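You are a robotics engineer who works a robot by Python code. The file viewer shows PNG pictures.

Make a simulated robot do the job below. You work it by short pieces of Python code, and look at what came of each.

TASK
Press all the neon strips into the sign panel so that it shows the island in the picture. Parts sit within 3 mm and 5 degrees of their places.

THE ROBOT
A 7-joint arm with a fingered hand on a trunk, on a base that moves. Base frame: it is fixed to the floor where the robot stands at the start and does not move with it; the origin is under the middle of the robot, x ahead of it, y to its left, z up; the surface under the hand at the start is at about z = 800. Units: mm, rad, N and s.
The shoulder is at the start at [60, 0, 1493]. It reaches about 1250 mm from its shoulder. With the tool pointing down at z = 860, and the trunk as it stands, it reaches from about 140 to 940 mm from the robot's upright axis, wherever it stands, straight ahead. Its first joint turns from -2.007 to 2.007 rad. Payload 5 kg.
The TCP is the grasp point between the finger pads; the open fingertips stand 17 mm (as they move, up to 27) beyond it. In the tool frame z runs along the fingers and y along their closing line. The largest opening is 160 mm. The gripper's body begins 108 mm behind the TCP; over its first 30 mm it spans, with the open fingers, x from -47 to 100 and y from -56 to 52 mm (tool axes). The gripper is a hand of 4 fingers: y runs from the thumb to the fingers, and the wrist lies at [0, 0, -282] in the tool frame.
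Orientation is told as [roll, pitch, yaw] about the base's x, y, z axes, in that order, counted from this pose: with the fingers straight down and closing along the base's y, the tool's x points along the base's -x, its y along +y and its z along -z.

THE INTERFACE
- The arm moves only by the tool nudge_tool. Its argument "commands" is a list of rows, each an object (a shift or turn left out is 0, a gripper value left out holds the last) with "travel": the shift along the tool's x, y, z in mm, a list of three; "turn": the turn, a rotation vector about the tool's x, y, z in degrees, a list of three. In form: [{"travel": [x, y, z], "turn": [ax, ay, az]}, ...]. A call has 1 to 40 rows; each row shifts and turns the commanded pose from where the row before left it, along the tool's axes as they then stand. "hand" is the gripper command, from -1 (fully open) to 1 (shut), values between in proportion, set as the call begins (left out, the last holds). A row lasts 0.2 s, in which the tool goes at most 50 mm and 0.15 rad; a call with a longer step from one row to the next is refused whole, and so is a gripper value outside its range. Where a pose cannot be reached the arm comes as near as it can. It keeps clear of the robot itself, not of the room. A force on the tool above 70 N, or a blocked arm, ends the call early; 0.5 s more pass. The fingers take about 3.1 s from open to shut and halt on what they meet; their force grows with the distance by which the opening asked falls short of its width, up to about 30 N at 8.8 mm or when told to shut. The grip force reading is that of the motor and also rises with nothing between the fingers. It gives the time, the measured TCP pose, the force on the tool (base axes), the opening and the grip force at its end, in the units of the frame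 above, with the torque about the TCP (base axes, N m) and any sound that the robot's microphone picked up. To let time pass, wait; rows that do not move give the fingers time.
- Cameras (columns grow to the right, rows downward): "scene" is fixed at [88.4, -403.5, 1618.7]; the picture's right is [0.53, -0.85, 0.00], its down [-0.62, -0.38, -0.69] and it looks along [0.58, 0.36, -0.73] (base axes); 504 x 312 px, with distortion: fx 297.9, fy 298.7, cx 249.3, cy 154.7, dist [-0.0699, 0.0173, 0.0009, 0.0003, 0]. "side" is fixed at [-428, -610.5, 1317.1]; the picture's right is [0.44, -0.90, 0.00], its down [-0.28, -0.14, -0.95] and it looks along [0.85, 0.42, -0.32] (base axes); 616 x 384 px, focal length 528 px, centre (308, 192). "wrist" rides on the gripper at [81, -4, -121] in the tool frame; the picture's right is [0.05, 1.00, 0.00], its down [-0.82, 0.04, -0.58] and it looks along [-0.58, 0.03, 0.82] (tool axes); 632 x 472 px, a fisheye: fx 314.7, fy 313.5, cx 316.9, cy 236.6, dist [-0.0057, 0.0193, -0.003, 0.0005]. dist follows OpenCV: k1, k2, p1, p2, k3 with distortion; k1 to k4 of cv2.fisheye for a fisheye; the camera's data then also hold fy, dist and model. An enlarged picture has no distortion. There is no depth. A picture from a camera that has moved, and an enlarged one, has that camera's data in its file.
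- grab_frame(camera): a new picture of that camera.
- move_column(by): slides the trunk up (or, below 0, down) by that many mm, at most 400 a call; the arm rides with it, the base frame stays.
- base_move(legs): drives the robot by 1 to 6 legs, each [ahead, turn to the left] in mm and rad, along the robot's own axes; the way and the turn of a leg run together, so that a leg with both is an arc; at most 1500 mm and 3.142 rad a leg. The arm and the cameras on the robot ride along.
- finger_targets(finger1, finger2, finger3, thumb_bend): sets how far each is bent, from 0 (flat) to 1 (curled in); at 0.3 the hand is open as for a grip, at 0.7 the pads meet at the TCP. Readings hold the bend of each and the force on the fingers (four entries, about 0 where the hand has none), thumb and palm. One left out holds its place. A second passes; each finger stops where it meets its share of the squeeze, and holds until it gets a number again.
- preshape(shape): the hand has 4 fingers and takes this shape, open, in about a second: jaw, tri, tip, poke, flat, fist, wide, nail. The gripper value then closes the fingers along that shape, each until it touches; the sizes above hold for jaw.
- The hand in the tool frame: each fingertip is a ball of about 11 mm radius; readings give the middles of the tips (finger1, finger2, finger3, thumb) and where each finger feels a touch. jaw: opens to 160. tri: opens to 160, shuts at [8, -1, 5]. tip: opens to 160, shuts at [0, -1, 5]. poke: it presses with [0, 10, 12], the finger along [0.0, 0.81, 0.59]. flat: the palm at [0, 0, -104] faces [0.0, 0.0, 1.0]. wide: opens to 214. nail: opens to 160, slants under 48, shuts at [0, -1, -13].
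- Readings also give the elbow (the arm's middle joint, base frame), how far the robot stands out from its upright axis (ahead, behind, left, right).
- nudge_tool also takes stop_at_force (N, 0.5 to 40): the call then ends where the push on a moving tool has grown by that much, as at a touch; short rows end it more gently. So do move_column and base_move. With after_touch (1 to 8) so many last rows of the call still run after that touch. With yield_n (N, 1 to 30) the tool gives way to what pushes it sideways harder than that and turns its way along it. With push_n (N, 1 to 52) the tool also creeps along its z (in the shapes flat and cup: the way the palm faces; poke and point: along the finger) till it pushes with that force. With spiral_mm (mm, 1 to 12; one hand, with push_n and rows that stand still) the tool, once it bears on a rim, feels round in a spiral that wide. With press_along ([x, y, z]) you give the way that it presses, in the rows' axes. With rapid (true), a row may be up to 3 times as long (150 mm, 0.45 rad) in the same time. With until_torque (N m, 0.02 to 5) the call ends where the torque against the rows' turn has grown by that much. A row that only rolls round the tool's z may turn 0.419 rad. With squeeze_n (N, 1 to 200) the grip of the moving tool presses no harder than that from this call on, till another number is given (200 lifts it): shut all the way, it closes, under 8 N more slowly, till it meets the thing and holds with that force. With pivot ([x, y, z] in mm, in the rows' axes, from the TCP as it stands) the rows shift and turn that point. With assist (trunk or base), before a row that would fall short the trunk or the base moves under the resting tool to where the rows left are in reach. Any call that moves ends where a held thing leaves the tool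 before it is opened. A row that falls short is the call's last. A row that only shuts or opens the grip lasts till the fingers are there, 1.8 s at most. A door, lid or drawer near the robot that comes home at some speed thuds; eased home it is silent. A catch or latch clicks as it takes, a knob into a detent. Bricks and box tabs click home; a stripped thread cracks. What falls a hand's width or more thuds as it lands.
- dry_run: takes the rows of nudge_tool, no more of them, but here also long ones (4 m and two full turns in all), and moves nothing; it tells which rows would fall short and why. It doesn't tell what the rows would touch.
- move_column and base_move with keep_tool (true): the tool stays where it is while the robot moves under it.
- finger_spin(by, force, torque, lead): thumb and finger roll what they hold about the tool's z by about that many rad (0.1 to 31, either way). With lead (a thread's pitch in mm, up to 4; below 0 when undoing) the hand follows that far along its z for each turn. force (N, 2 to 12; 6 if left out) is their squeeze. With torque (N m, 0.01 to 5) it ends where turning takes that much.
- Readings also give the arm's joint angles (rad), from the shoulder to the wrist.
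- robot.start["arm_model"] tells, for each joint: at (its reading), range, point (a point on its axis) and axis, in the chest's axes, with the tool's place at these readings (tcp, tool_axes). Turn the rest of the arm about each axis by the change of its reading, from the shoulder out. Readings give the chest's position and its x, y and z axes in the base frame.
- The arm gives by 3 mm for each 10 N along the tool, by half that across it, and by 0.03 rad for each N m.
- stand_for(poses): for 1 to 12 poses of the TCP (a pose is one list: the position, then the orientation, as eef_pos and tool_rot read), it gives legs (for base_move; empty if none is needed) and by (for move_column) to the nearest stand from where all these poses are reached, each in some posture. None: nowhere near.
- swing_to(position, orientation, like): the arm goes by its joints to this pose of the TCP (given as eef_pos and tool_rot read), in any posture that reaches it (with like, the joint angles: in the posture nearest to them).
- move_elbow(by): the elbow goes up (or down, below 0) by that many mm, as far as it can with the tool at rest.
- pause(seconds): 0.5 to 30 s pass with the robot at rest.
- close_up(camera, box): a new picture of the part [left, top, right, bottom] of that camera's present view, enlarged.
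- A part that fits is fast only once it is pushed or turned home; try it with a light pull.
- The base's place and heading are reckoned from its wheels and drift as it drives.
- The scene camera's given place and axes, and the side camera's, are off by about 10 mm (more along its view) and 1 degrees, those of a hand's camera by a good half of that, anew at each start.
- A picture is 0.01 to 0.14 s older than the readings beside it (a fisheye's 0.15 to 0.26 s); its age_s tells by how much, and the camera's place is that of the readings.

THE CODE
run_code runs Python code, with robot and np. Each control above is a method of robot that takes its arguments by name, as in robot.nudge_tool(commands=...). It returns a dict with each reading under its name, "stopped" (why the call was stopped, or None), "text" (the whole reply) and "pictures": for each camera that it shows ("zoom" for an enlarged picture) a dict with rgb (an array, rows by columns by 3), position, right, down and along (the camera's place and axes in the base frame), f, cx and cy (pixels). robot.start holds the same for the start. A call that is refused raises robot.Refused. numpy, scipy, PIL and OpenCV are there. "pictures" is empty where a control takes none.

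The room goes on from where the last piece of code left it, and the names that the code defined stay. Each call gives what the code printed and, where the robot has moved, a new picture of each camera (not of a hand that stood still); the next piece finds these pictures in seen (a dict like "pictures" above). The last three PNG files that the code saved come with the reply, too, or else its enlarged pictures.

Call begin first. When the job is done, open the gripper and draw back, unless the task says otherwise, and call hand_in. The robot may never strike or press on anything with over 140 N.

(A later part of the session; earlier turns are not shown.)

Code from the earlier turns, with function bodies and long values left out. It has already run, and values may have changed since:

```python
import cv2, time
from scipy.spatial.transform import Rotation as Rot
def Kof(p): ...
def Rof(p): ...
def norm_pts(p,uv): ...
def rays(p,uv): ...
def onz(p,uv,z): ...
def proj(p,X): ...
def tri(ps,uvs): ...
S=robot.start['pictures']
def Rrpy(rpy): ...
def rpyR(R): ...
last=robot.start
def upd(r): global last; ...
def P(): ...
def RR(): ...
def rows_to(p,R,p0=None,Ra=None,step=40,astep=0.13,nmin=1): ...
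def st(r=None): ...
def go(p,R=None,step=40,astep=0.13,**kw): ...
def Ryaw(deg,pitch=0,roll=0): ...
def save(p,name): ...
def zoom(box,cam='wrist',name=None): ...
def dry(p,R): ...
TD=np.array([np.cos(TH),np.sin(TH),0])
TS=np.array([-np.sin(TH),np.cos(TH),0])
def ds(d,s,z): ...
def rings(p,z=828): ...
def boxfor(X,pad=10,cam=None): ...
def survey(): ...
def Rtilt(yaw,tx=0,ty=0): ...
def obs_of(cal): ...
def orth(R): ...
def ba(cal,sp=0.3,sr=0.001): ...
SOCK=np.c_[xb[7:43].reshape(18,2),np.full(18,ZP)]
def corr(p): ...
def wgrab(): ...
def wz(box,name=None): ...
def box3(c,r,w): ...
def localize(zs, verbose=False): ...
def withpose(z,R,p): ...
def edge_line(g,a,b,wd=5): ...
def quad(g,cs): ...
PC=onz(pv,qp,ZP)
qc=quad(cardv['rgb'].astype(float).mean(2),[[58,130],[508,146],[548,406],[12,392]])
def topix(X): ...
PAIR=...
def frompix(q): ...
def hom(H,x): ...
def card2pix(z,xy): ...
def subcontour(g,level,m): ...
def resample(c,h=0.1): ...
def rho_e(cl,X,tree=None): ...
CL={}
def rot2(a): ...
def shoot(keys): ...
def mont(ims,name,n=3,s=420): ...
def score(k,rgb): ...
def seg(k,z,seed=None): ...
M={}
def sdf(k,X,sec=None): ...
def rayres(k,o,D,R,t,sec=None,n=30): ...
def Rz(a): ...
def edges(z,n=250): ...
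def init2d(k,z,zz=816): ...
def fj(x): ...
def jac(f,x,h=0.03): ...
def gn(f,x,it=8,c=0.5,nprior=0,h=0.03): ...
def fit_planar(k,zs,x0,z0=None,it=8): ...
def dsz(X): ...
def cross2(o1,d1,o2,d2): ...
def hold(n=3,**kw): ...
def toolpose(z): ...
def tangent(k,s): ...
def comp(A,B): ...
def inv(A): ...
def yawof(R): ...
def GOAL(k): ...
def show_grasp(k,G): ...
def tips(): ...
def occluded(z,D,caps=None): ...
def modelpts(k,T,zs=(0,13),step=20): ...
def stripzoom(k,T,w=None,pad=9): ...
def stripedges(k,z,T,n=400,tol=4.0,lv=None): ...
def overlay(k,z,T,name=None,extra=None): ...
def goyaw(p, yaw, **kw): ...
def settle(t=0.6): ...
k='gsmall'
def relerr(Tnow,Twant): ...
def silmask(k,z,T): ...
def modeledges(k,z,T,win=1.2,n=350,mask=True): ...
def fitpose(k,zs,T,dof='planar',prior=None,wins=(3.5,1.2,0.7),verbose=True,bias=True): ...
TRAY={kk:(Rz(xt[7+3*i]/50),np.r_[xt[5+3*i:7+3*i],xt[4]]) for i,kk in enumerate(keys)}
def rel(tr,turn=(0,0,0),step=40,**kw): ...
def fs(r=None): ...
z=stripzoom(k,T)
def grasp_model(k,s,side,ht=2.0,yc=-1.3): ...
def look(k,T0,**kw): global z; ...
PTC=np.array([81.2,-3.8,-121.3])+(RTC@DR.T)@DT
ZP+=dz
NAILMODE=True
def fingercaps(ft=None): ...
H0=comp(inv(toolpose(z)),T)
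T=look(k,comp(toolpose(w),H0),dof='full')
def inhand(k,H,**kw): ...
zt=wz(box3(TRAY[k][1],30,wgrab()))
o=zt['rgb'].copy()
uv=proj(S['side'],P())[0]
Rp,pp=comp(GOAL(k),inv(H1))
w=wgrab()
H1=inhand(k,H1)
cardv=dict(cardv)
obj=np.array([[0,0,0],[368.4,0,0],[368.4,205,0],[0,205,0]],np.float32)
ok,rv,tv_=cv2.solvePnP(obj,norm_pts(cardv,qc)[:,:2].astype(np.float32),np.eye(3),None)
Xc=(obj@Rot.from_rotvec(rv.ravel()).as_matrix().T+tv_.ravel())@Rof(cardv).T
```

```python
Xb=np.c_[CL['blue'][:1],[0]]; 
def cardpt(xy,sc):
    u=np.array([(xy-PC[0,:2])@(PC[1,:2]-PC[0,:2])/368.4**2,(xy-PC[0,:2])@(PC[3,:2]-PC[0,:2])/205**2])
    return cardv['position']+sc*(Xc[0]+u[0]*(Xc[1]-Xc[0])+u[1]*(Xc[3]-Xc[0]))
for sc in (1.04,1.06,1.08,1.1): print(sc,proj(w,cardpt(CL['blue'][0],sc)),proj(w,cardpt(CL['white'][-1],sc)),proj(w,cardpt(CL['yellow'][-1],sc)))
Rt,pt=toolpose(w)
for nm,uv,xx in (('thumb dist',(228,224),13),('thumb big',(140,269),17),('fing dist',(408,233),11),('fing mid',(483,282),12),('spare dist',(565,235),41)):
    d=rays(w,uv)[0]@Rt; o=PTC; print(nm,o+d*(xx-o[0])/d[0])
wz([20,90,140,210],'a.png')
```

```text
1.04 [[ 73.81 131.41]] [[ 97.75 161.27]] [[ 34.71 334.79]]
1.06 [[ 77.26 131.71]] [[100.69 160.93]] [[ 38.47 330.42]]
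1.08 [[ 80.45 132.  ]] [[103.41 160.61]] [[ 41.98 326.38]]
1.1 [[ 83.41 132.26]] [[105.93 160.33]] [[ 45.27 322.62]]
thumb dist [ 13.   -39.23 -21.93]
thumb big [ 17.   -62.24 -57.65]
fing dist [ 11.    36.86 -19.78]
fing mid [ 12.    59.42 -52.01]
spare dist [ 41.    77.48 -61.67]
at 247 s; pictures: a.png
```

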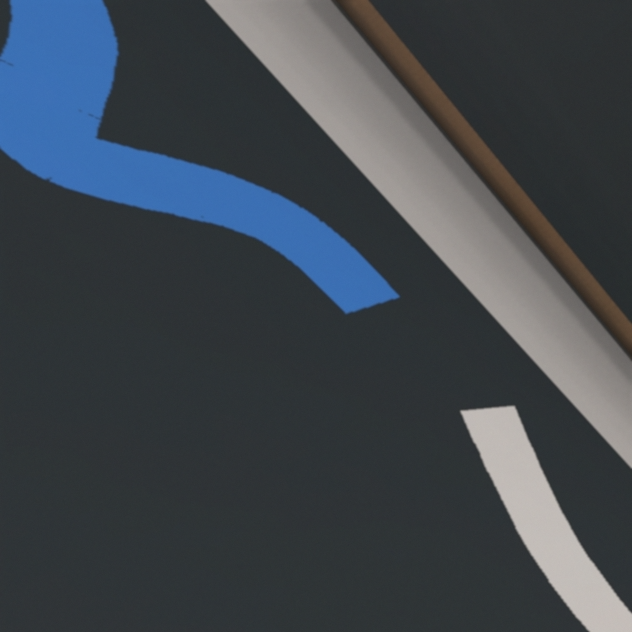

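```python
CARD=cardv['position']+1.065*Xc; cu=(CARD[1]-CARD[0]); cu/=np.linalg.norm(cu); cv_=(CARD[3]-CARD[0]); cv_/=np.linalg.norm(cv_); cn=np.cross(cu,cv_)
print(dsz(CARD))
def chain(pts,n=6):
    out=[]
    for a,b in zip(pts[:-1],pts[1:]): out+=[np.array(a)+(np.array(b)-np.array(a))*u for u in np.linspace(0,1,n)]
    return np.array(out,float)
def handmodel(op=5,spare='flat'):
    H={'thumb':chain([(0,-17.7-op,-14.5,13),(0,-39-op,-22,13),(0,-62-op*.6,-58,17),(0,-35,-112,20)]),
       'finger':chain([(0,12.8+op,-12.5,11),(0,37+op,-20,11.5),(0,59+op*.6,-52,13),(0,45,-108,13)]),
       'body':np.vstack([chain([(0,0,-135,58),(0,0,-200,35),(0,0,-240,62),(0,0,-300,62),(0,0,-450,65)]),chain([(50,0,-130,15),(92,0,-128,20)]),[(-60,0,-135,20)]])}
    if spare=='flat': H['spare']=np.vstack([chain([(x,95,4,11),(x,124,-13,11),(x,45,-108,13)]) for x in(30,-30)])
    elif spare=='up': H['spare']=np.vstack([chain([(x,120,-11,11),(x,124,-14,11),(x,45,-108,13)]) for x in(30,-30)])
    else: H['spare']=np.vstack([chain([(x,-25,-52,11),(x,0,-35,11),(x,35,-50,13),(x,45,-108,13)]) for x in(30,-30)])
    return H
def clear(Tt,strips,spare='flat',op=5):
    out={}
    for nm,A in handmodel(op,spare).items():
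        X=A[:,:3]@Tt[0].T+Tt[1]; r=A[:,3]; v=X-CARD[0]; a=v@cu; b=v@cv_
        dc=np.sqrt((v@cn)**2+np.maximum(0,np.maximum(-16-a,a-409))**2+np.maximum(0,np.maximum(-30-b,b-290))**2)-r
        c={'card':dc.min(),'wallB':(928-X@TD-r).min(),'wallL':(742-X@TS-r).min()}
        for kk,T in strips.items():
            Y=modelpts(kk,T,zs=(3,7.7),step=10); c[kk]=(np.linalg.norm(X[:,None]-Y[None],axis=2).min(1)-r-5.6).min()
        for kk,vv in c.items():
            if vv<8: out[nm+':'+kk]=round(float(vv))
    return out
def grasp_model(k,s,side,ht=-2.0,yc=-1.6):
    c,t=tangent(k,s); y=side*np.r_[-t[1],t[0],0]; zt=np.array([0,0,-1.]); x=np.cross(y,zt); R=np.c_[x,y,zt]
    return R,np.r_[c,ht]-R@np.array([0,yc,0.0])
for kk in M:
    for s in ((0.35,0.5,0.65) if kk!='gsmall' else (0.5,)):
        for side in (1,-1):
            Gm=grasp_model(kk,s,side); A=comp(TRAY[kk],Gm); B=comp(GOAL(kk),Gm)
            print(kk,s,side,'yaw %.0f %.0f'%(yawof(A[0]),yawof(B[0])),'TRAY',clear(A,{a:TRAY[a] for a in M if a not in(kk,'gsmall')}),'PANEL',clear(B,{a:GOAL(a) for a in M if a!=kk},'up'))
```

```text
[[ 749.7  -165.15  824.95]
 [ 746.28  227.18  824.27]
 [ 856.39  228.47 1012.79]
 [ 859.81 -163.87 1013.47]]
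gsmall 0.5 1 yaw 107 36 TRAY {} PANEL {'finger:gB': -10, 'spare:gB': 6}
gsmall 0.5 -1 yaw -73 -144 TRAY {'spare:white': -14} PANEL {'thumb:gB': -10, 'spare:card': -7}
gA 0.35 1 yaw 116 -84 TRAY {'body:wallB': 7, 'spare:white': -7} PANEL {'thumb:gC': -5, 'spare:card': -3}
gA 0.35 -1 yaw -64 96 TRAY {'spare:wallB': -20, 'spare:wallL': 6} PANEL {'finger:gC': -5, 'spare:orange': -15}
gA 0.5 1 yaw 98 -102 TRAY {'spare:white': 1} PANEL {'thumb:gC': -5, 'finger:card': 2, 'spare:card': -5}
gA 0.5 -1 yaw -82 78 TRAY {'spare:wallB': -30} PANEL {'thumb:card': 1, 'finger:gC': -6, 'spare:orange': -2}
gA 0.65 1 yaw 82 -119 TRAY {'spare:yellow': -8, 'spare:white': 1} PANEL {'thumb:gC': -5, 'finger:card': 1, 'spare:card': -4}
gA 0.65 -1 yaw -98 61 TRAY {'body:wallL': 2, 'spare:wallB': -31} PANEL {'thumb:card': 0, 'finger:gC': -6}
gB 0.35 1 yaw -130 79 TRAY {'spare:wallB': -46} PANEL {'thumb:gsmall': -3, 'spare:white': -12}
gB 0.35 -1 yaw 50 -101 TRAY {'spare:white': 1, 'spare:pink': -7} PANEL {'finger:gsmall': -2, 'spare:card': -9}
gB 0.5 1 yaw -111 99 TRAY {'spare:wallB': -42} PANEL {'spare:white': -9}
gB 0.5 -1 yaw 69 -81 TRAY {'body:card': 4, 'spare:pink': -15} PANEL {'spare:card': -11}
gB 0.65 1 yaw -94 115 TRAY {'spare:wallB': -47} PANEL {'spare:white': -15}
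gB 0.65 -1 yaw 86 -65 TRAY {'spare:pink': -15} PANEL {}
gC 0.35 1 yaw 170 -130 TRAY {} PANEL {'finger:gA': -6, 'spare:card': -10}
gC 0.35 -1 yaw -10 50 TRAY {} PANEL {'thumb:gA': -6, 'spare:yellow': 0, 'spare:white': -14}
gC 0.5 1 yaw 148 -153 TRAY {} PANEL {'finger:gA': -5, 'spare:card': -4}
gC 0.5 -1 yaw -32 27 TRAY {} PANEL {'thumb:gA': -4, 'spare:white': -10}
gC 0.65 1 yaw 126 -175 TRAY {} PANEL {'spare:pink': -13}
gC 0.65 -1 yaw -54 5 TRAY {} PANEL {'spare:yellow': -5, 'spare:white': -6}
yellow 0.35 1 yaw 2 -34 TRAY {'spare:wallL': -37} PANEL {}
yellow 0.35 -1 yaw -178 146 TRAY {'spare:white': -12} PANEL {'spare:orange': -11, 'spare:blue': -11}
yellow 0.5 1 yaw -3 -38 TRAY {'spare:wallL': -43} PANEL {}
yellow 0.5 -1 yaw 177 142 TRAY {'spare:white': -12} PANEL {'spare:orange': -12, 'spare:blue': -9}
yellow 0.65 1 yaw -9 -44 TRAY {'spare:wallL': -48} PANEL {}
yellow 0.65 -1 yaw 171 136 TRAY {'spare:white': -14} PANEL {'spare:orange': -14, 'spare:blue': -7}
white 0.35 1 yaw 61 -107 TRAY {'spare:blue': -12} PANEL {'finger:yellow': 5, 'spare:gsmall': 0, 'spare:gB': -9}
white 0.35 -1 yaw -119 73 TRAY {'spare:orange': -13} PANEL {'thumb:yellow': 3}
white 0.5 1 yaw 54 -114 TRAY {'spare:blue': -13} PANEL {'finger:yellow': -12, 'spare:gsmall': 5, 'spare:gA': -11, 'spare:gB': -12, 'spare:gC': -2}
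white 0.5 -1 yaw -126 66 TRAY {'spare:orange': -14} PANEL {'thumb:yellow': -13}
white 0.65 1 yaw 46 -122 TRAY {'spare:blue': -15} PANEL {'spare:gsmall': -11, 'spare:gA': 5, 'spare:gB': -4, 'spare:gC': -11}
white 0.65 -1 yaw -134 58 TRAY {'spare:orange': -11} PANEL {}
orange 0.35 1 yaw 111 -85 TRAY {'spare:pink': 5} PANEL {'spare:card': -1, 'spare:gA': -4}
orange 0.35 -1 yaw -69 95 TRAY {'spare:wallB': -18} PANEL {'spare:blue': -15}
orange 0.5 1 yaw 83 -113 TRAY {'spare:white': -13} PANEL {'finger:pink': 1, 'spare:card': -6}
orange 0.5 -1 yaw -97 67 TRAY {'spare:wallB': -26} PANEL {'thumb:pink': 2}
orange 0.65 1 yaw 55 -141 TRAY {'spare:white': -14} PANEL {'finger:pink': 7, 'spare:card': -2}
orange 0.65 -1 yaw -125 39 TRAY {'spare:wallB': -25} PANEL {'thumb:pink': 7, 'spare:blue': -12}
pink 0.35 1 yaw 156 -170 TRAY {'spare:card': -9} PANEL {'spare:card': -10}
pink 0.35 -1 yaw -24 10 TRAY {'spare:white': -9} PANEL {'spare:gC': -9}
pink 0.5 1 yaw -99 -65 TRAY {'spare:gB': -16} PANEL {'spare:card': -7}
pink 0.5 -1 yaw 81 115 TRAY {'spare:gC': -8} PANEL {}
pink 0.65 1 yaw -91 -56 TRAY {'spare:gB': -15} PANEL {'spare:card': -5}
pink 0.65 -1 yaw 89 124 TRAY {'spare:gC': -5} PANEL {}
blue 0.35 1 yaw -155 -162 TRAY {} PANEL {}
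blue 0.35 -1 yaw 25 18 TRAY {'spare:wallL': 6} PANEL {}
blue 0.5 1 yaw -74 -80 TRAY {'spare:yellow': -11} PANEL {'finger:orange': 7, 'spare:gC': -15}
blue 0.5 -1 yaw 106 100 TRAY {} PANEL {'thumb:orange': 7}
blue 0.65 1 yaw -131 -137 TRAY {'spare:white': -14} PANEL {'finger:orange': -6, 'spare:pink': -3}
blue 0.65 -1 yaw 49 43 TRAY {} PANEL {'thumb:orange': -6}
at 247 s; pictures: none, as the robot has not moved
```

```python
def locate(w=None,skip=(),verbose=True):
    w=w or wgrab(); uv=proj(w,SOCK); D=SOCK-w['position']; D/=np.linalg.norm(D,axis=1)[:,None]
    w['caps']=fingercaps(); vis=~occluded(w,D)&(uv[:,0]>90)&(uv[:,0]<540)&(uv[:,1]>25)&(uv[:,1]<385)
    for kk in list(placed)+list(skip): vis[list(PAIR[kk])]=False
    idx=np.nonzero(vis)[0]; zs=[]; todo=set(idx)
    # greedy boxes of at most 230 px, nearest to the tool first
    ctr=np.array([320,220.])
    while todo and len(zs)<3:
        j=min(todo,key=lambda j:np.linalg.norm(uv[j]-ctr)); grp=[j]
        for i in sorted(todo-{j},key=lambda i:np.linalg.norm(uv[i]-uv[j])):
            if np.ptp(uv[grp+[i]],axis=0).max()<190: grp.append(i)
        todo-=set(grp); c=(uv[grp].min(0)+uv[grp].max(0))/2; hw=max(np.ptp(uv[grp],axis=0).max()/2+22,55)
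        zs.append(wz([max(0,c[0]-hw),max(0,c[1]-hw),min(631,c[0]+hw),min(471,c[1]+hw)]))
    if not zs: print('no sockets'); return w,0
    R,p,n=localize(zs,verbose); return withpose(w,R,p),n
placed=[]
def measure(k,H,verbose=True):
    w=wgrab(); wl,n=locate(w,verbose=verbose); H=inhand(k,H); Tt=toolpose(wl); Ts=comp(Tt,H)
    pins=np.c_[M[k]['pins'],[-7,-7]]@Ts[0].T+Ts[1]; err=pins-SOCK[list(PAIR[k])]
    print('pin tips minus sockets (d,s,z)',dsz(err).ravel(),'strip rot',np.degrees(Rot.from_matrix(Ts[0]).as_rotvec()),'height %.2f'%(Ts[1][2]-ZP))
    return H,Tt,Ts,err
def align(k,H,Tt,h,**kw):
    want=comp((np.eye(3),M[k]['c']+[0,0,h]),inv(H)); e,a=relerr(Tt,want); rel(e,a,**kw); settle(0.6)
Rp,pp=comp(GOAL(k),inv(H1)); go(pp+[0,0,60],Rp,step=20); go(pp+[0,0,22],Rp,step=10); settle()
H,Tt,Ts,err=measure(k,H1); align(k,H,Tt,13,step=5)
H,Tt,Ts,err=measure(k,H); overlay(k,z,comp(toolpose(z),H),'a.png')
uv=proj(S['side'],P())[0]; zs_=zoom([uv[0]-40,uv[1]-25,uv[0]+40,uv[1]+25],'side','b.png')
```

```text
loc n 7 dr mrad [-0.43 -0.36 -0.22] dp [-1.89 -1.25  0.35] rms 0.6
gsmall fit dx [-0.35 -0.1   0.12 -0.09 -0.    0.01] bias -0.01 mad 0.035 inl 0.99 n 201
in hand [ 0.78  1.23 -2.13] change [ 0.34  0.14 -0.11] tilt [-0.06  1.6 ]
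pin tips minus sockets (d,s,z) [-0.51 -1.32 16.6  -0.6  -1.26 16.63] strip rot [-0.47 -0.41  0.22] height 23.62
loc n 7 dr mrad [-1.21 -1.91 -0.22] dp [-1.43 -1.31  0.5 ] rms 0.76
gsmall fit dx [ 0.58  0.42 -0.06  0.07  0.08 -0.11] bias 0.03 mad 0.030 inl 0.98 n 199
in hand [ 0.67  1.24 -2.02] change [-0.72 -0.03  0.06] tilt [-0.04  0.88]
pin tips minus sockets (d,s,z) [0.6  0.98 5.67 0.73 0.9  5.48] strip rot [ 0.74  1.   -0.34] height 12.57
at 252 s; pictures: scene, wrist, side, a.png, b.png
```

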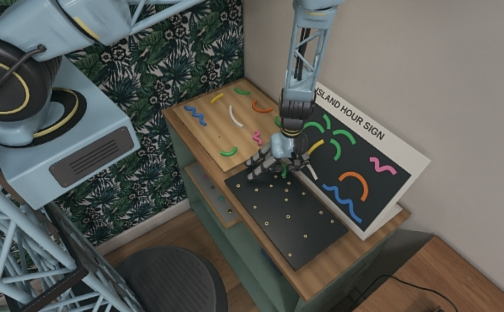

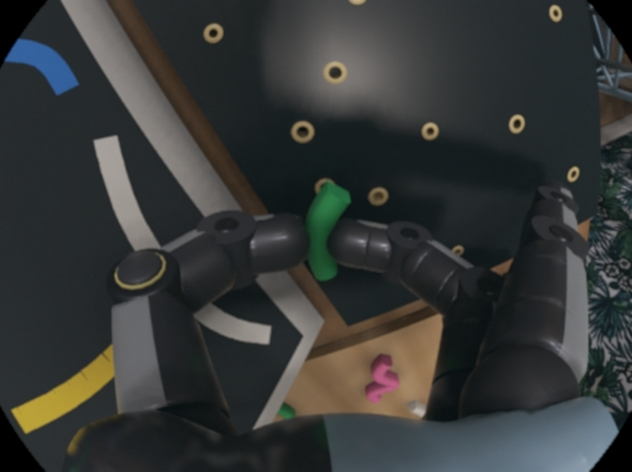

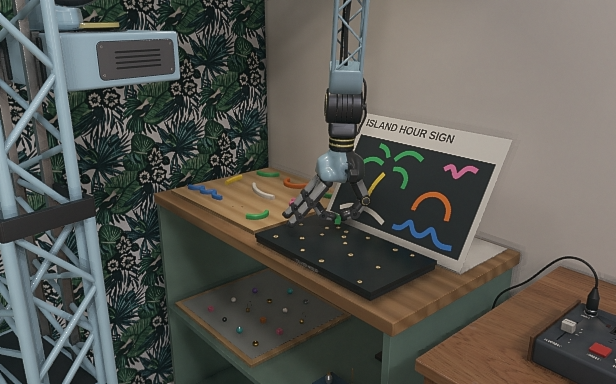

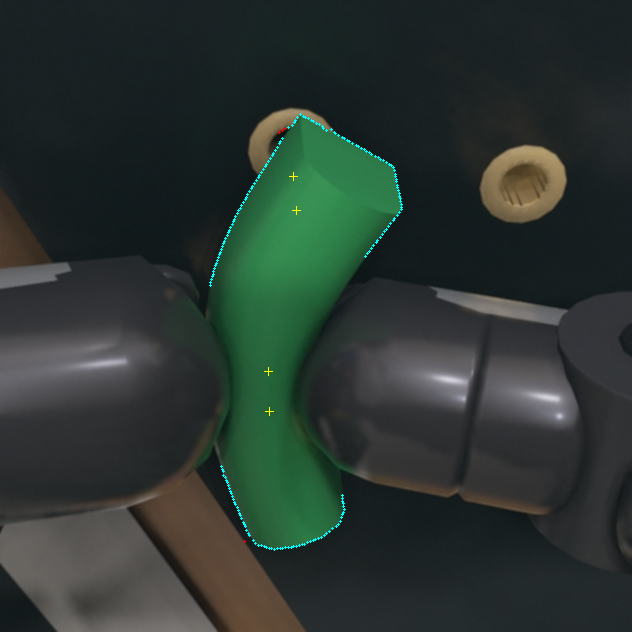

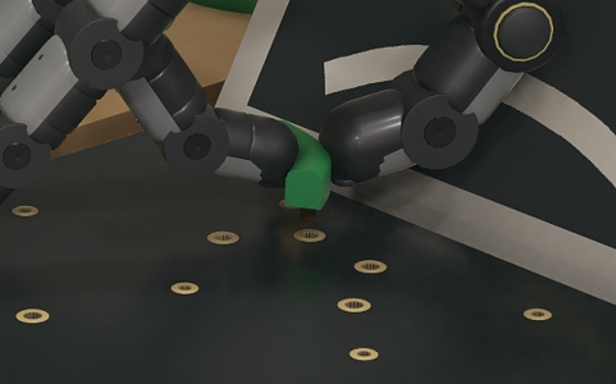

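```python
def fine(k,Tt,Ts,err,dh=0,gain=1.0,tilt=False):
    # shift and yaw so that the pin tips stand over the sockets
    pins=SOCK[list(PAIR[k])]+err; S2=SOCK[list(PAIR[k])]; c=pins.mean(0)
    a0=np.arctan2(*(pins[1]-pins[0])[[1,0]]); a1=np.arctan2(*(S2[1]-S2[0])[[1,0]]); da=(a1-a0+np.pi)%(2*np.pi)-np.pi
    Rw=Rz(da*gain)
    if tilt:
        n=Ts[0][:,2]; Rw=Rw@Rot.from_rotvec(np.cross(n,[0,0,1])).as_matrix()
    sh=np.r_[-err.mean(0)[:2]*gain,dh]
    want=(Rw@Tt[0],Rw@(Tt[1]-c)+c+sh); e,a=relerr(Tt,want); rel(e,a,step=5); settle(0.7)
for i in range(3):
    fine(k,Tt,Ts,err,dh=-1 if i<2 else 0); H,Tt,Ts,err=measure(k,H)
    if np.abs(err[:,:2]).max()<0.2: break
```

```text
loc n 7 dr mrad [ 0.94 -0.6   1.13] dp [-1.45  0.7  -0.31] rms 0.55
gsmall fit dx [ 0.24  0.45  0.09 -0.09 -0.03  0.13] bias 0.03 mad 0.033 inl 1.00 n 199
in hand [ 0.76  1.28 -2.15] change [-0.47  0.21 -0.08] tilt [-0.24  0.41]
pin tips minus sockets (d,s,z) [-0.04 -0.22  4.6  -0.14 -0.16  4.29] strip rot [0.96 1.49 0.24] height 11.44
at 253 s; pictures: scene, wrist, side, 406_zoom.png, 407_zoom.png, 410_zoom.png
```

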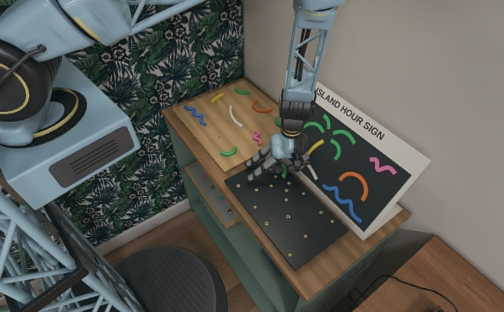

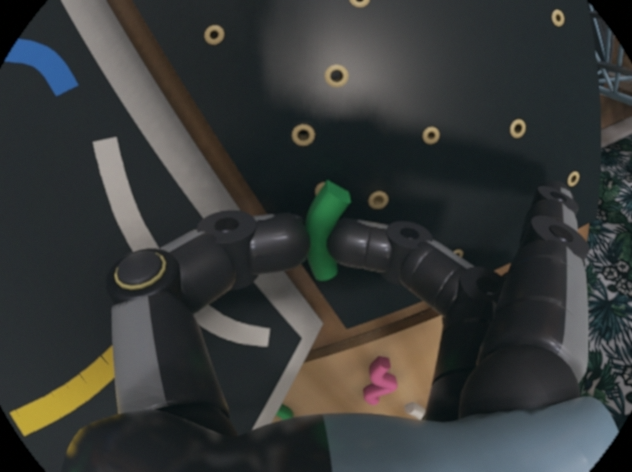

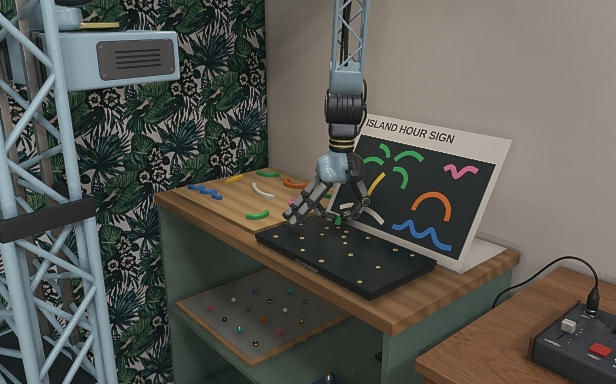

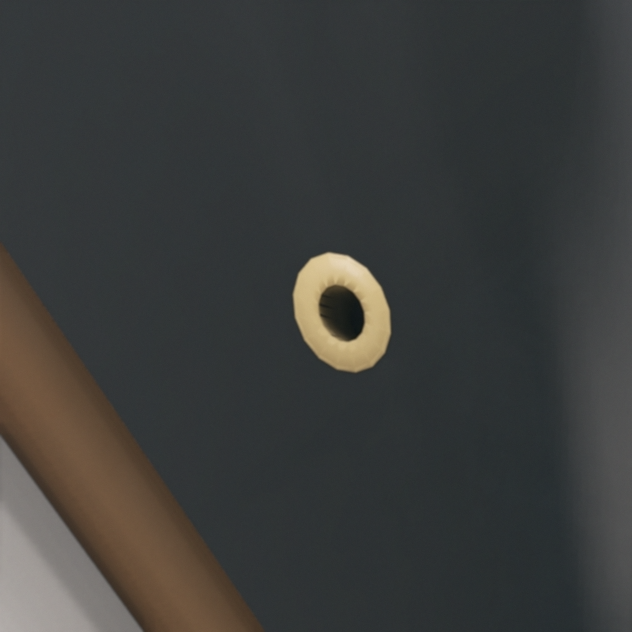

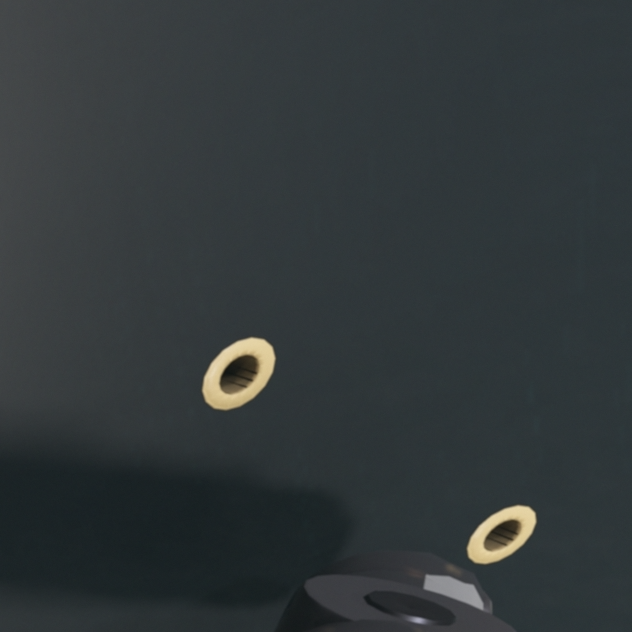

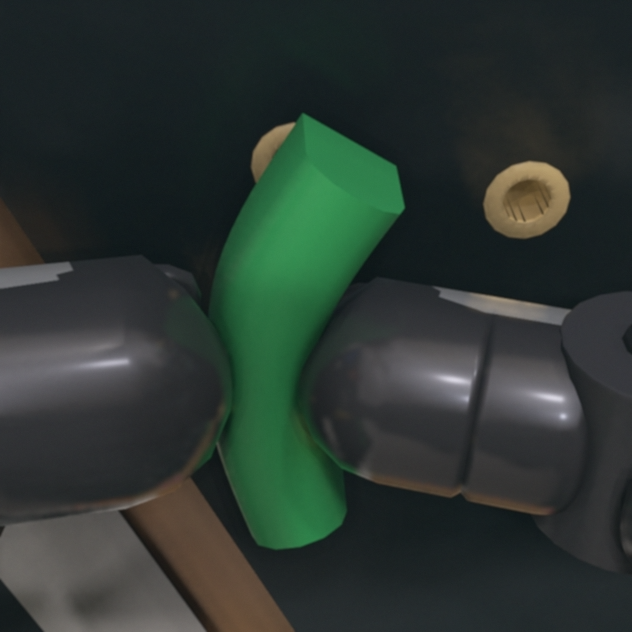

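```python
fine(k,Tt,Ts,err,dh=-1.5,tilt=True); H,Tt,Ts,err=measure(k,H)
for i in range(3):
    if np.abs(err[:,:2]).max()<0.25: break
    fine(k,Tt,Ts,err); H,Tt,Ts,err=measure(k,H)
def down(d,Tt,f=2.0,step=0.7):
    r=rel(Tt[0].T@np.array([0,0,-d]),step=step,stop_at_force=f); 
    if 'sound' in r['text'] or 'click' in r['text']: print([l for l in r['text'].split('\n') if 'sound' in l or 'click' in l])
    settle(0.6); fs()
down(Ts[1][2]-ZP-3.5,Tt); H,Tt,Ts,err=measure(k,H); overlay(k,z,comp(toolpose(z),H),'a.png')
uv=proj(S['side'],P())[0]; zs_=zoom([uv[0]-40,uv[1]-25,uv[0]+40,uv[1]+25],'side','b.png')
```

```text
loc n 7 dr mrad [ 1.01 -0.71 -0.15] dp [-1.02 -0.74  0.99] rms 0.61
gsmall fit dx [ 0.19  0.26  0.02 -0.    0.03 -0.07] bias 0.04 mad 0.030 inl 1.00 n 199
in hand [ 0.74  1.31 -2.08] change [-0.31  0.09 -0.02] tilt [-0.34  0.11]
pin tips minus sockets (d,s,z) [-0.1   0.22  3.46 -0.    0.16  3.44] strip rot [ 0.12  0.11 -0.25] height 10.45
STOP stopped in row 8: the force on the tool changed by as much as was asked; the commanded pose now lies on the row's line, as far along as the tool got
pos [690.9, -145.8, 828.5] F [-0.6, 0.18, 0.86] T [-0.01, -0.03, -0.02] gap 125.1 ff 4.3 [0.1, 4.7, 0.0, 0.1, 4.3, 0.1] bend [0.05, 0.74, 0.05, 0.58] touch [None, [1.3, 4.7, -9.2], None, [0.7, -7.6, -10.1]]
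loc n 7 dr mrad [ 0.38 -0.58  0.17] dp [-0.03 -1.17  1.59] rms 0.71
gsmall fit dx [ 0.66 -0.5   0.53 -0.03 -0.    0.38] bias 0.03 mad 0.031 inl 1.00 n 200
in hand [ 0.76  1.32 -2.46] change [-0.22 -0.8  -0.54] tilt [ 0.46 -0.11]
pin tips minus sockets (d,s,z) [ 0.56  0.06 -0.52  0.44  0.13 -0.14] strip rot [ 0.8  -0.41  0.29] height 6.67
at 257 s; pictures: scene, wrist, side, a.png, b.png
```

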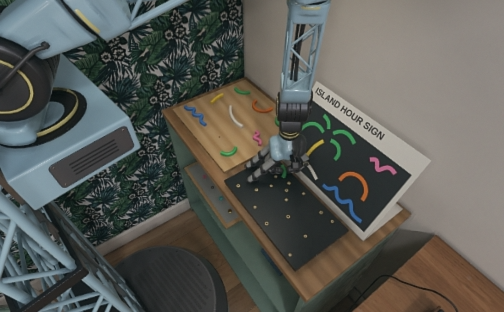

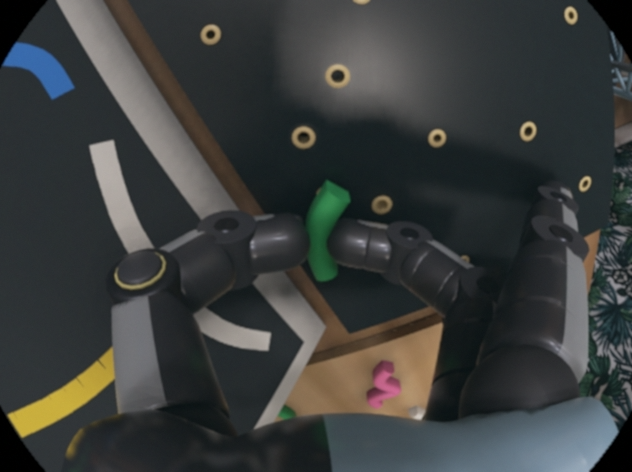

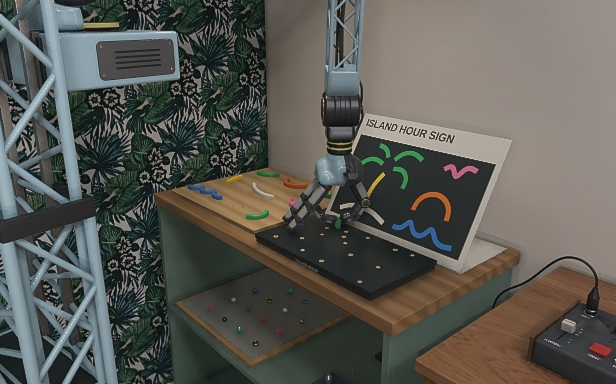

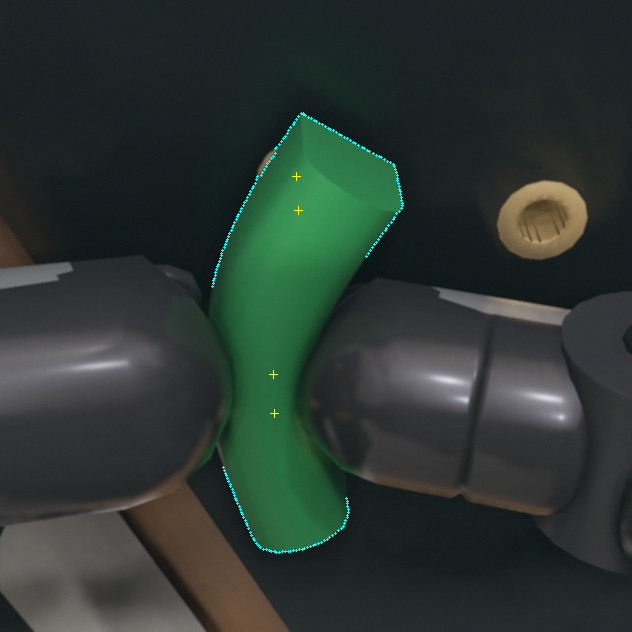

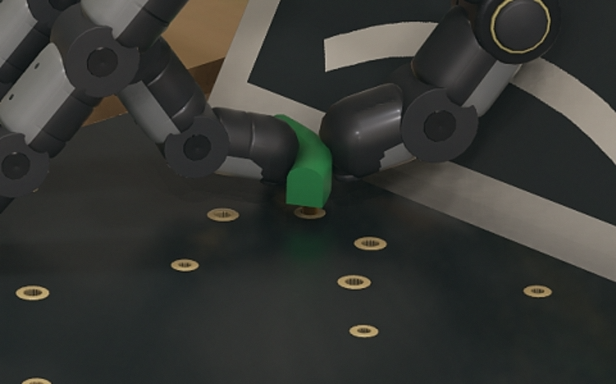

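```python
fine(k,Tt,Ts,err); fs(); H,Tt,Ts,err=measure(k,H)
down(2.5,Tt,f=2.5,step=0.5); H,Tt,Ts,err=measure(k,H)
uv=proj(S['side'],P())[0]; zs_=zoom([uv[0]-40,uv[1]-25,uv[0]+40,uv[1]+25],'side','b.png')
```

```text
pos [689.5, -146.7, 828.9] F [0.08, -0.02, -0.08] T [0.02, 0.0, 0.0] gap 125.1 ff 4.0 [0.1, 4.1, 0.0, 0.1, 3.9, 0.0] bend [0.05, 0.74, 0.05, 0.58] touch [None, [0.9, 3.9, -9.6], None, [1.7, -8.0, -9.3]]
loc n 7 dr mrad [ 1.53 -0.41  0.37] dp [-1.63 -1.15  0.4 ] rms 0.67
gsmall fit dx [-0.61  0.37 -0.46  0.05 -0.06 -0.29] bias 0.04 mad 0.033 inl 1.00 n 200
in hand [ 0.75  1.24 -2.17] change [0.26 0.66 0.46] tilt [-0.2   0.14]
pin tips minus sockets (d,s,z) [-0.01 -0.22 -0.97  0.06 -0.27 -0.92] strip rot [ 0.19 -0.01 -0.17] height 6.05
pos [689.9, -145.6, 825.8] F [-0.36, -0.05, -0.05] T [-0.01, 0.04, 0.02] gap 125.1 ff 4.4 [0.1, 4.0, 0.0, 0.0, 3.9, 0.0] bend [0.05, 0.74, 0.05, 0.58] touch [None, [0.9, 4.6, -10.0], None, [0.8, -7.7, -10.2]]
loc n 7 dr mrad [0.15 0.11 1.04] dp [-0.19 -0.83 -0.37] rms 0.71
gsmall fit dx [-0.2  -0.58  0.17  0.    0.01  0.02] bias 0.02 mad 0.024 inl 1.00 n 201
in hand [ 0.74  1.25 -2.19] change [ 0.51 -0.34 -0.17] tilt [0.14 0.65]
pin tips minus sockets (d,s,z) [ 0.34 -0.21 -3.41  0.34 -0.21 -3.19] strip rot [-0.   -0.58 -0.01] height 3.70
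at 261 s; pictures: scene, wrist, side, b.png
```

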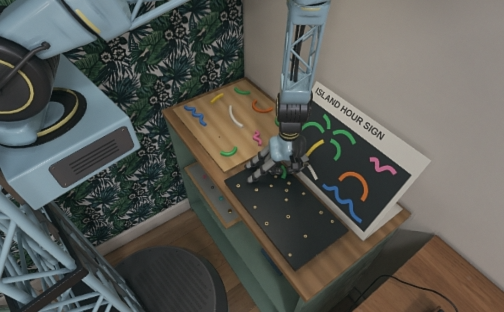

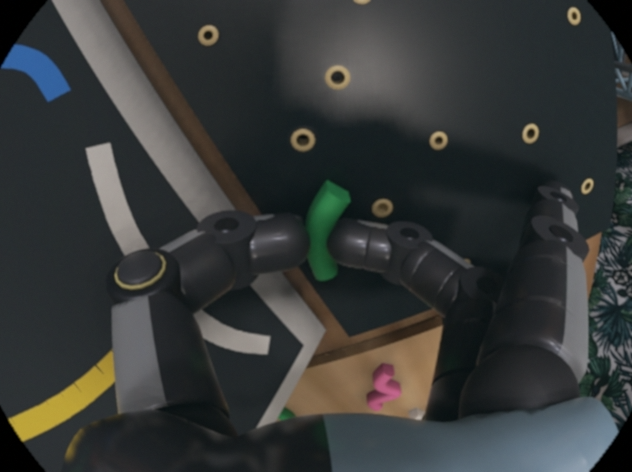

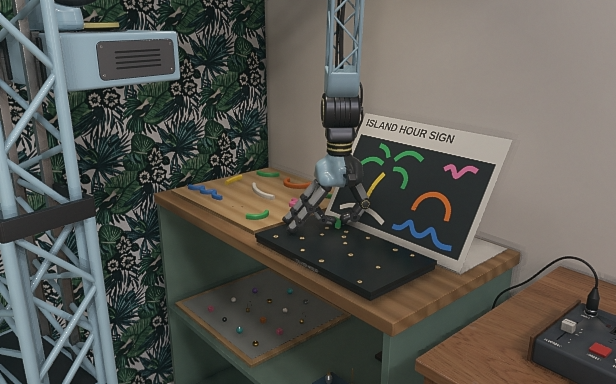

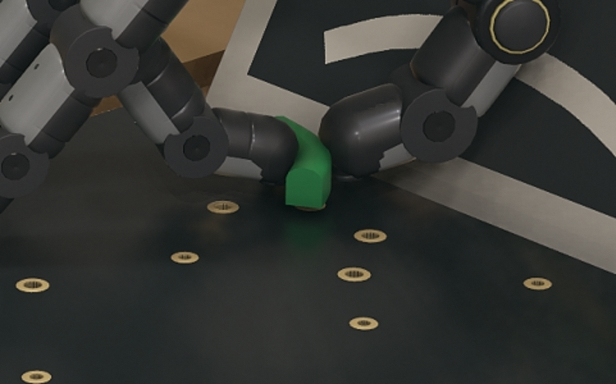

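```python
down(4.0,Tt,f=2.5,step=0.5); print(last['text']); H,Tt,Ts,err=measure(k,H)
```

```text
STOP stopped in row 8: the force on the tool changed by as much as was asked; the commanded pose now lies on the row's line, as far along as the tool got
pos [690.5, -144.8, 822.7] F [0.43, -0.84, 1.15] T [0.1, 0.09, 0.03] gap 125.2 ff 4.3 [0.9, 3.7, 0.1, 0.0, 4.2, 0.0] bend [0.05, 0.74, 0.05, 0.58] touch [[30.6, 118.9, 0.0], [0.2, 3.2, -10.6], None, [1.0, -8.3, -10.1]]
clock: 263.5
eef_pos: [690.5, -144.8, 822.7]
tool_rot: [0.009, -0.003, 0.657]
contact_force: [1.0, -1.3, 1.1]
mean force: [0.43, -0.84, 1.15]
torque: [0.1, 0.09, 0.03]
finger_gap: 125.2
finger_force: 4.3
shape: fingers
bend: [0.05, 0.74, 0.05, 0.58]
finger forces: [0.9, 3.7, 0.1, 0.0, 4.2, 0.0]
fingertips: [[29.9, 119.6, -10.5], [0.0, 12.0, -12.4], [-29.9, 120.3, -10.5], [-0.4, -17.7, -14.5]]
touch: [[30.6, 118.9, 0.0], [0.2, 3.2, -10.6], -, [1.0, -8.3, -10.1]]
joint angles: [0.461, 1.15, 0.154, 1.943, -1.159, 0.148, -1.696]
elbow: [600.1, -160.2, 1556.8]
trunk travel left (down, up): [-748.0, 242.0]
robot x, y, heading: [168.2, 150.3, -0.227]
stands out: [650.0, 310.0, 350.0, 350.0]
chest position: [169.9, 148.1, 1393.8]
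chest axes: [[0.9745, -0.2244, -0.0001], [0.2244, 0.9745, 0.0001], [0.0001, -0.0001, 1.0]]
stops so far: 3
loc n 7 dr mrad [-0.16 -1.78  0.93] dp [-0.54 -1.2   0.07] rms 0.74
gsmall fit dx [-0.67  0.14 -0.11  0.12 -0.07 -0.34] bias 0.03 mad 0.026 inl 1.00 n 196
in hand [ 0.69  1.12 -1.85] change [0.44 0.52 0.11] tilt [-0.38  1.1 ]
pin tips minus sockets (d,s,z) [-0.13  0.11 -6.57 -0.09  0.08 -6.57] strip rot [-0.56 -0.37 -0.1 ] height 0.43
at 264 s; pictures: scene, wrist, side, 456_zoom.png, 457_zoom.png, 460_zoom.png
```

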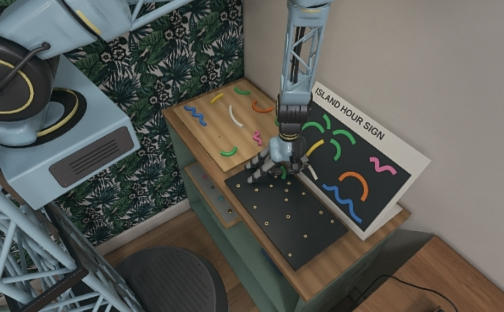

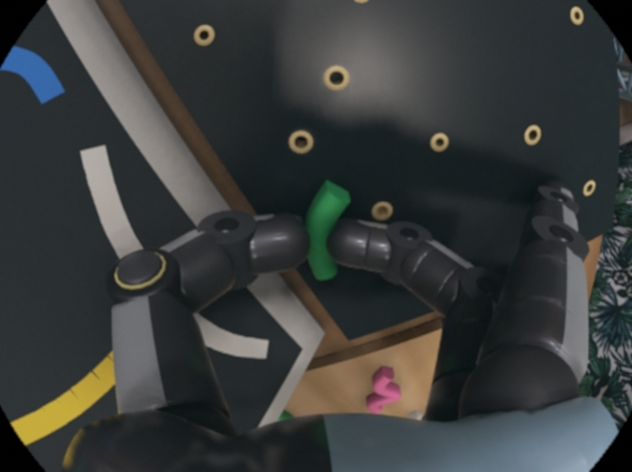

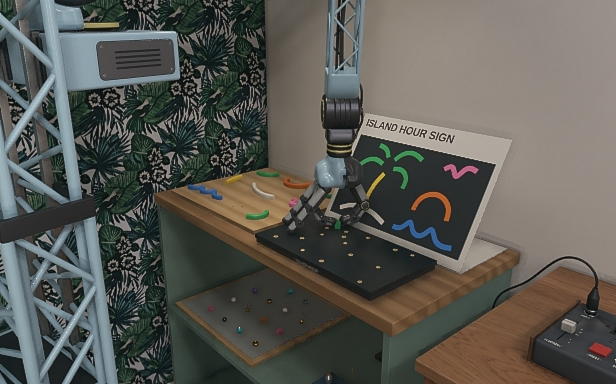

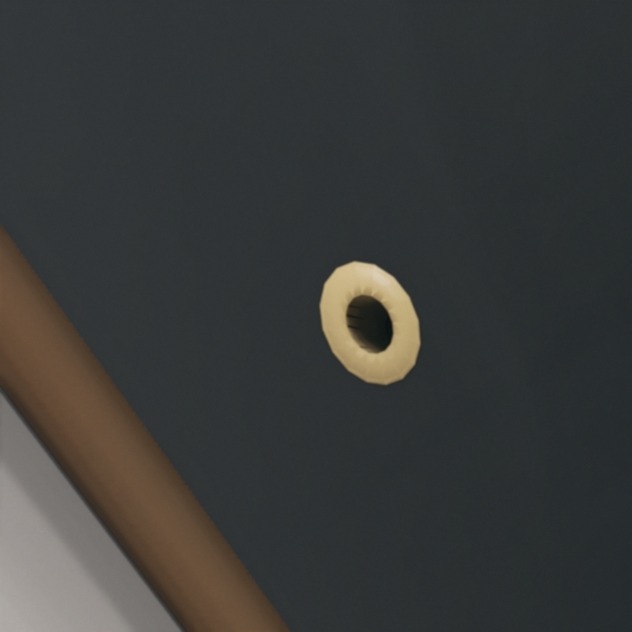

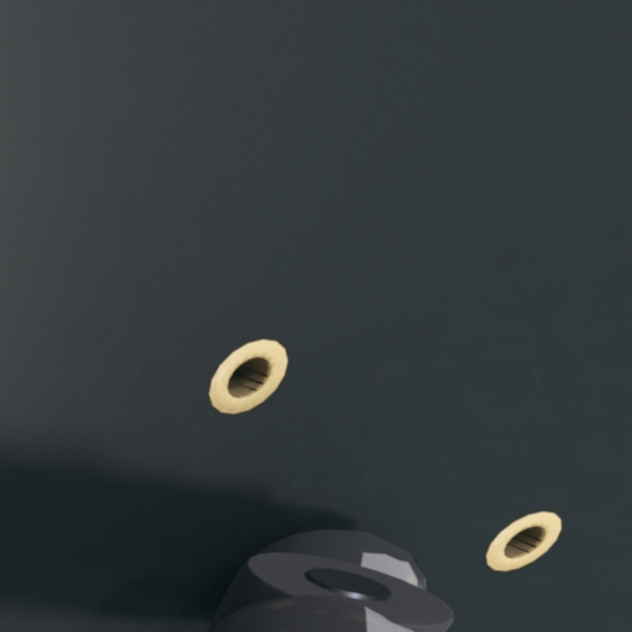

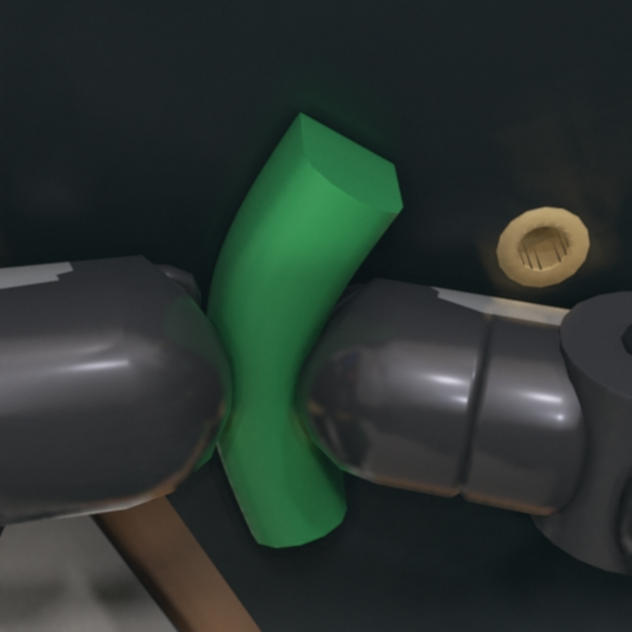

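```python
rel([0,0,-0.7]); r=hold(2,hand=0.76,yield_n=5); settle(1.0); fs(); print(last['shape'],last['fingertips'])
```

```text
pos [690.4, -144.1, 824.1] F [-0.22, -0.1, 0.19] T [0.04, 0.04, -0.01] gap 17.5 ff 0.0 [0.2, 0.0, 0.0, 0.0, 0.0, 0.0] bend [0.06, 0.71, 0.06, 0.55] touch None
nail [[29.9, 119.6, -10.5], [0.3, 18.3, -12.4], [-29.7, 119.6, -10.8], [0.6, -22.6, -13.7]]
at 266 s; pictures: scene, wrist, side
```

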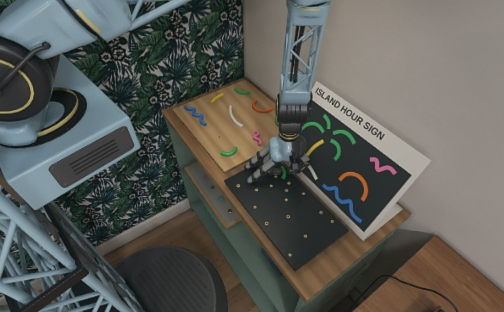

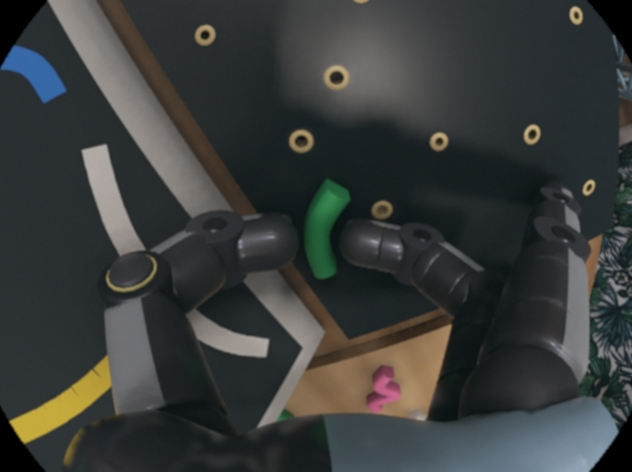

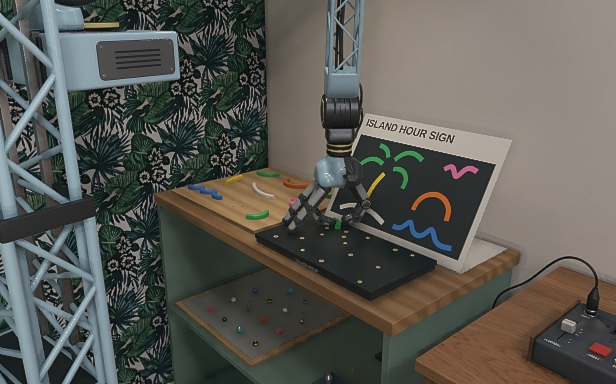

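```python
rel([0,0,-25],step=8); settle()
def seat(k,verbose=True):
    global z
    wl,n=locate(skip=[k],verbose=False); z=stripzoom(k,GOAL(k),wl); z=withpose(z,Rof(wl),wl['position'])
    T=fitpose(k,z,GOAL(k),prior=[3,3,3,0.4,0.4,3],verbose=verbose); pins=np.c_[M[k]['pins'],[0,0]]@T[0].T+T[1]
    print(k,'seat: pins minus sockets',dsz(pins-SOCK[list(PAIR[k])]).ravel(),'n',n); return T,toolpose(wl)
Ts,Tt=seat(k); overlay(k,z,Ts,'a.png')
hold(1,hand=0.94); settle(1.0); fs(); print(last['fingertips'])
def sounds(r): 
    s=[l for l in r['text'].split('\n') if any(a in l.lower() for a in('sound','click','thud','crack','heard'))]
    if s: print('SOUND',s)
def over(k,j,Tt,h=6,R=None):
    R=Tt[0] if R is None else R; p=SOCK[PAIR[k][j]]+[0,0,13.3+h]-R@np.array([0,-1.0,-2.5])
    e,a=relerr(Tt,(R,p)); rel(e,a,step=10); return R,p
Tt=over(k,0,Tt); r=rel([0,0,16],step=1.0,stop_at_force=3); sounds(r); settle(); fs(); print(last['fingertips'])
uv=proj(S['side'],P())[0]; zs_=zoom([uv[0]-40,uv[1]-25,uv[0]+40,uv[1]+25],'side','b.png')
```

```text
gsmall fit dx [ 0.18  0.23 -0.31 -0.07  0.09 -0.02] bias 0.08 mad 0.029 inl 1.00 n 350
gsmall seat: pins minus sockets [-0.16  0.09  0.   -0.04  0.02 -0.04] n 7
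pos [689.8, -145.8, 847.7] F [-0.1, 0.0, -0.04] T [-0.02, -0.01, 0.0] gap 4.7 ff 0.0 [0.0, 0.0, 0.0, 0.1, 0.1, 0.0] bend [0.01, 0.73, 0.01, 0.6] touch None
[[29.9, 125.5, -14.5], [0.5, 13.1, -11.5], [-30.2, 124.4, -14.3], [0.4, -14.6, -14.0]]
STOP stopped in row 11: the force on the tool changed by as much as was asked; the commanded pose now lies on the row's line, as far along as the tool got
SOUND ['heard: snap']
pos [677.9, -150.8, 835.0] F [0.23, -0.52, 1.88] T [-0.02, 0.0, 0.04] gap 4.9 ff 0.0 [0.0, 0.0, 0.0, 0.0, 2.2, 0.1] bend [0.01, 0.73, 0.01, 0.86] touch [None, None, None, [-4.9, -6.5, -1.8]]
[[29.9, 125.5, -14.5], [0.5, 13.1, -11.5], [-30.2, 124.4, -14.3], [0.4, -14.6, -14.0]]
at 275 s; pictures: scene, wrist, side, a.png, b.png
```

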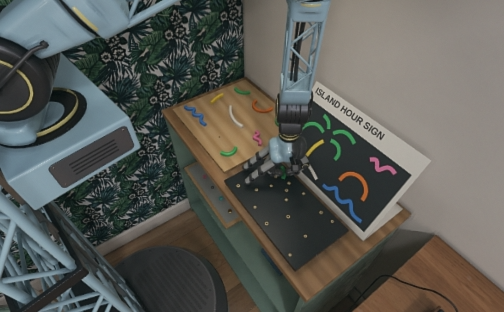

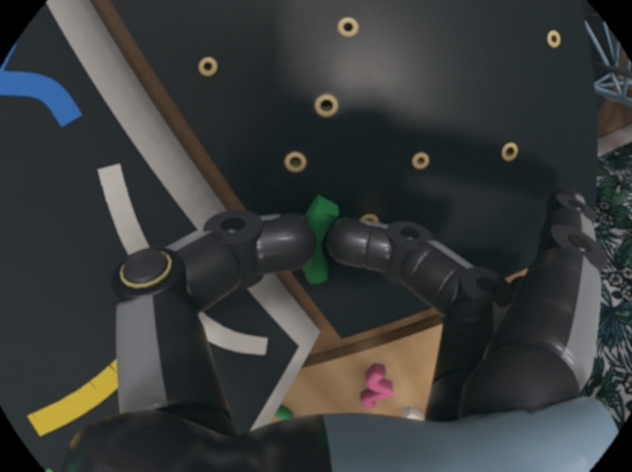

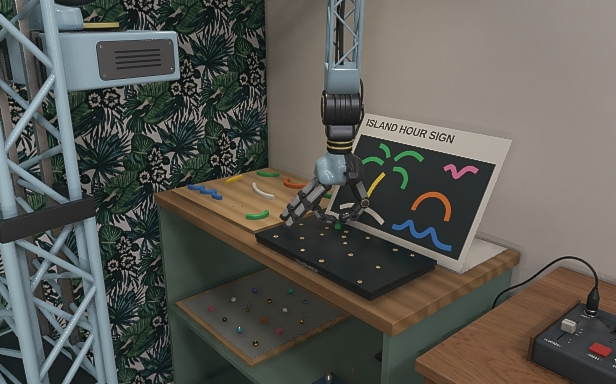

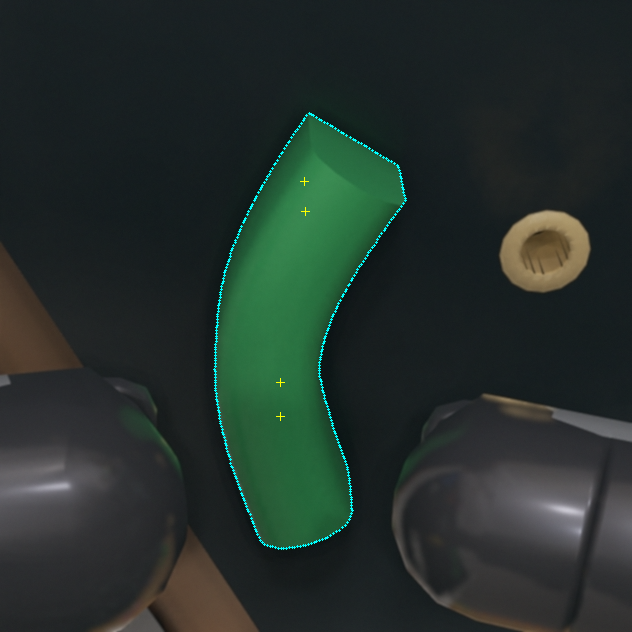

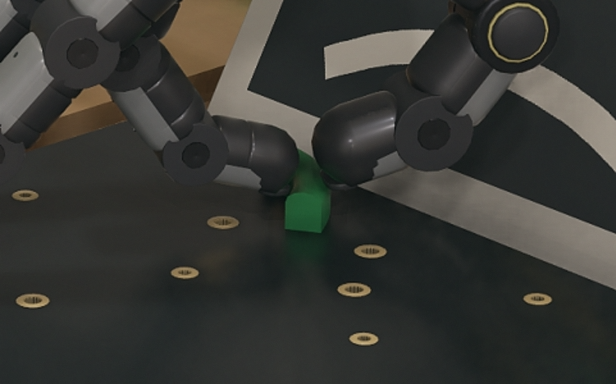

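```python
_upd=upd
def upd(r):
    global last
    if 'eef_pos' in r: last=r
    for l in r['text'].split('\n'):
        if l.startswith('heard'): print('   >>>',l,'at',r.get('clock'))
    return r
r=hold(6,push_n=10); fs()
rel([0,0,-14],step=5); settle()
wl,n=locate(skip=[k],verbose=False); Tt=over(k,1,toolpose(wl),h=4); r=rel([0,0,14],step=1.0,stop_at_force=3); r=hold(6,push_n=10); fs()
rel([0,0,-30],step=6); hold(1,hand=0.72); settle(1.0); Ts,Tt=seat(k)
```

```text
pos [676.6, -151.0, 832.3] F [-0.45, -0.62, 7.66] T [-0.02, -0.03, -0.01] gap 7.4 ff 5.2 [0.0, 3.7, 0.1, 0.0, 4.4, 0.1] bend [0.06, 0.74, 0.06, 0.88] touch [None, [5.9, 4.2, -3.8], None, [-2.4, -5.0, -5.7]]
STOP stopped in row 3: the held thing left the tool; the commanded pose is now the measured one
STOP stopped in row 8: the force on the tool changed by as much as was asked; the commanded pose now lies on the row's line, as far along as the tool got
pos [699.2, -137.3, 833.8] F [0.61, -1.64, 7.74] T [0.0, -0.01, 0.04] gap 6.6 ff 0.1 [0.0, 4.6, 0.1, 0.1, 7.2, 0.0] bend [0.02, 0.73, 0.02, 0.6] touch [None, [-6.0, 5.4, -2.5], None, [8.0, -6.4, -2.3]]
gsmall fit dx [ 0.16  0.17 -0.27  0.07  0.    0.21] bias 0.11 mad 0.027 inl 1.00 n 350
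gsmall seat: pins minus sockets [ 0.01  0.06  0.22  0.12 -0.    0.19] n 7
at 286 s; pictures: scene, wrist, side, 494_zoom.png, 495_zoom.png, 496_zoom.png
```

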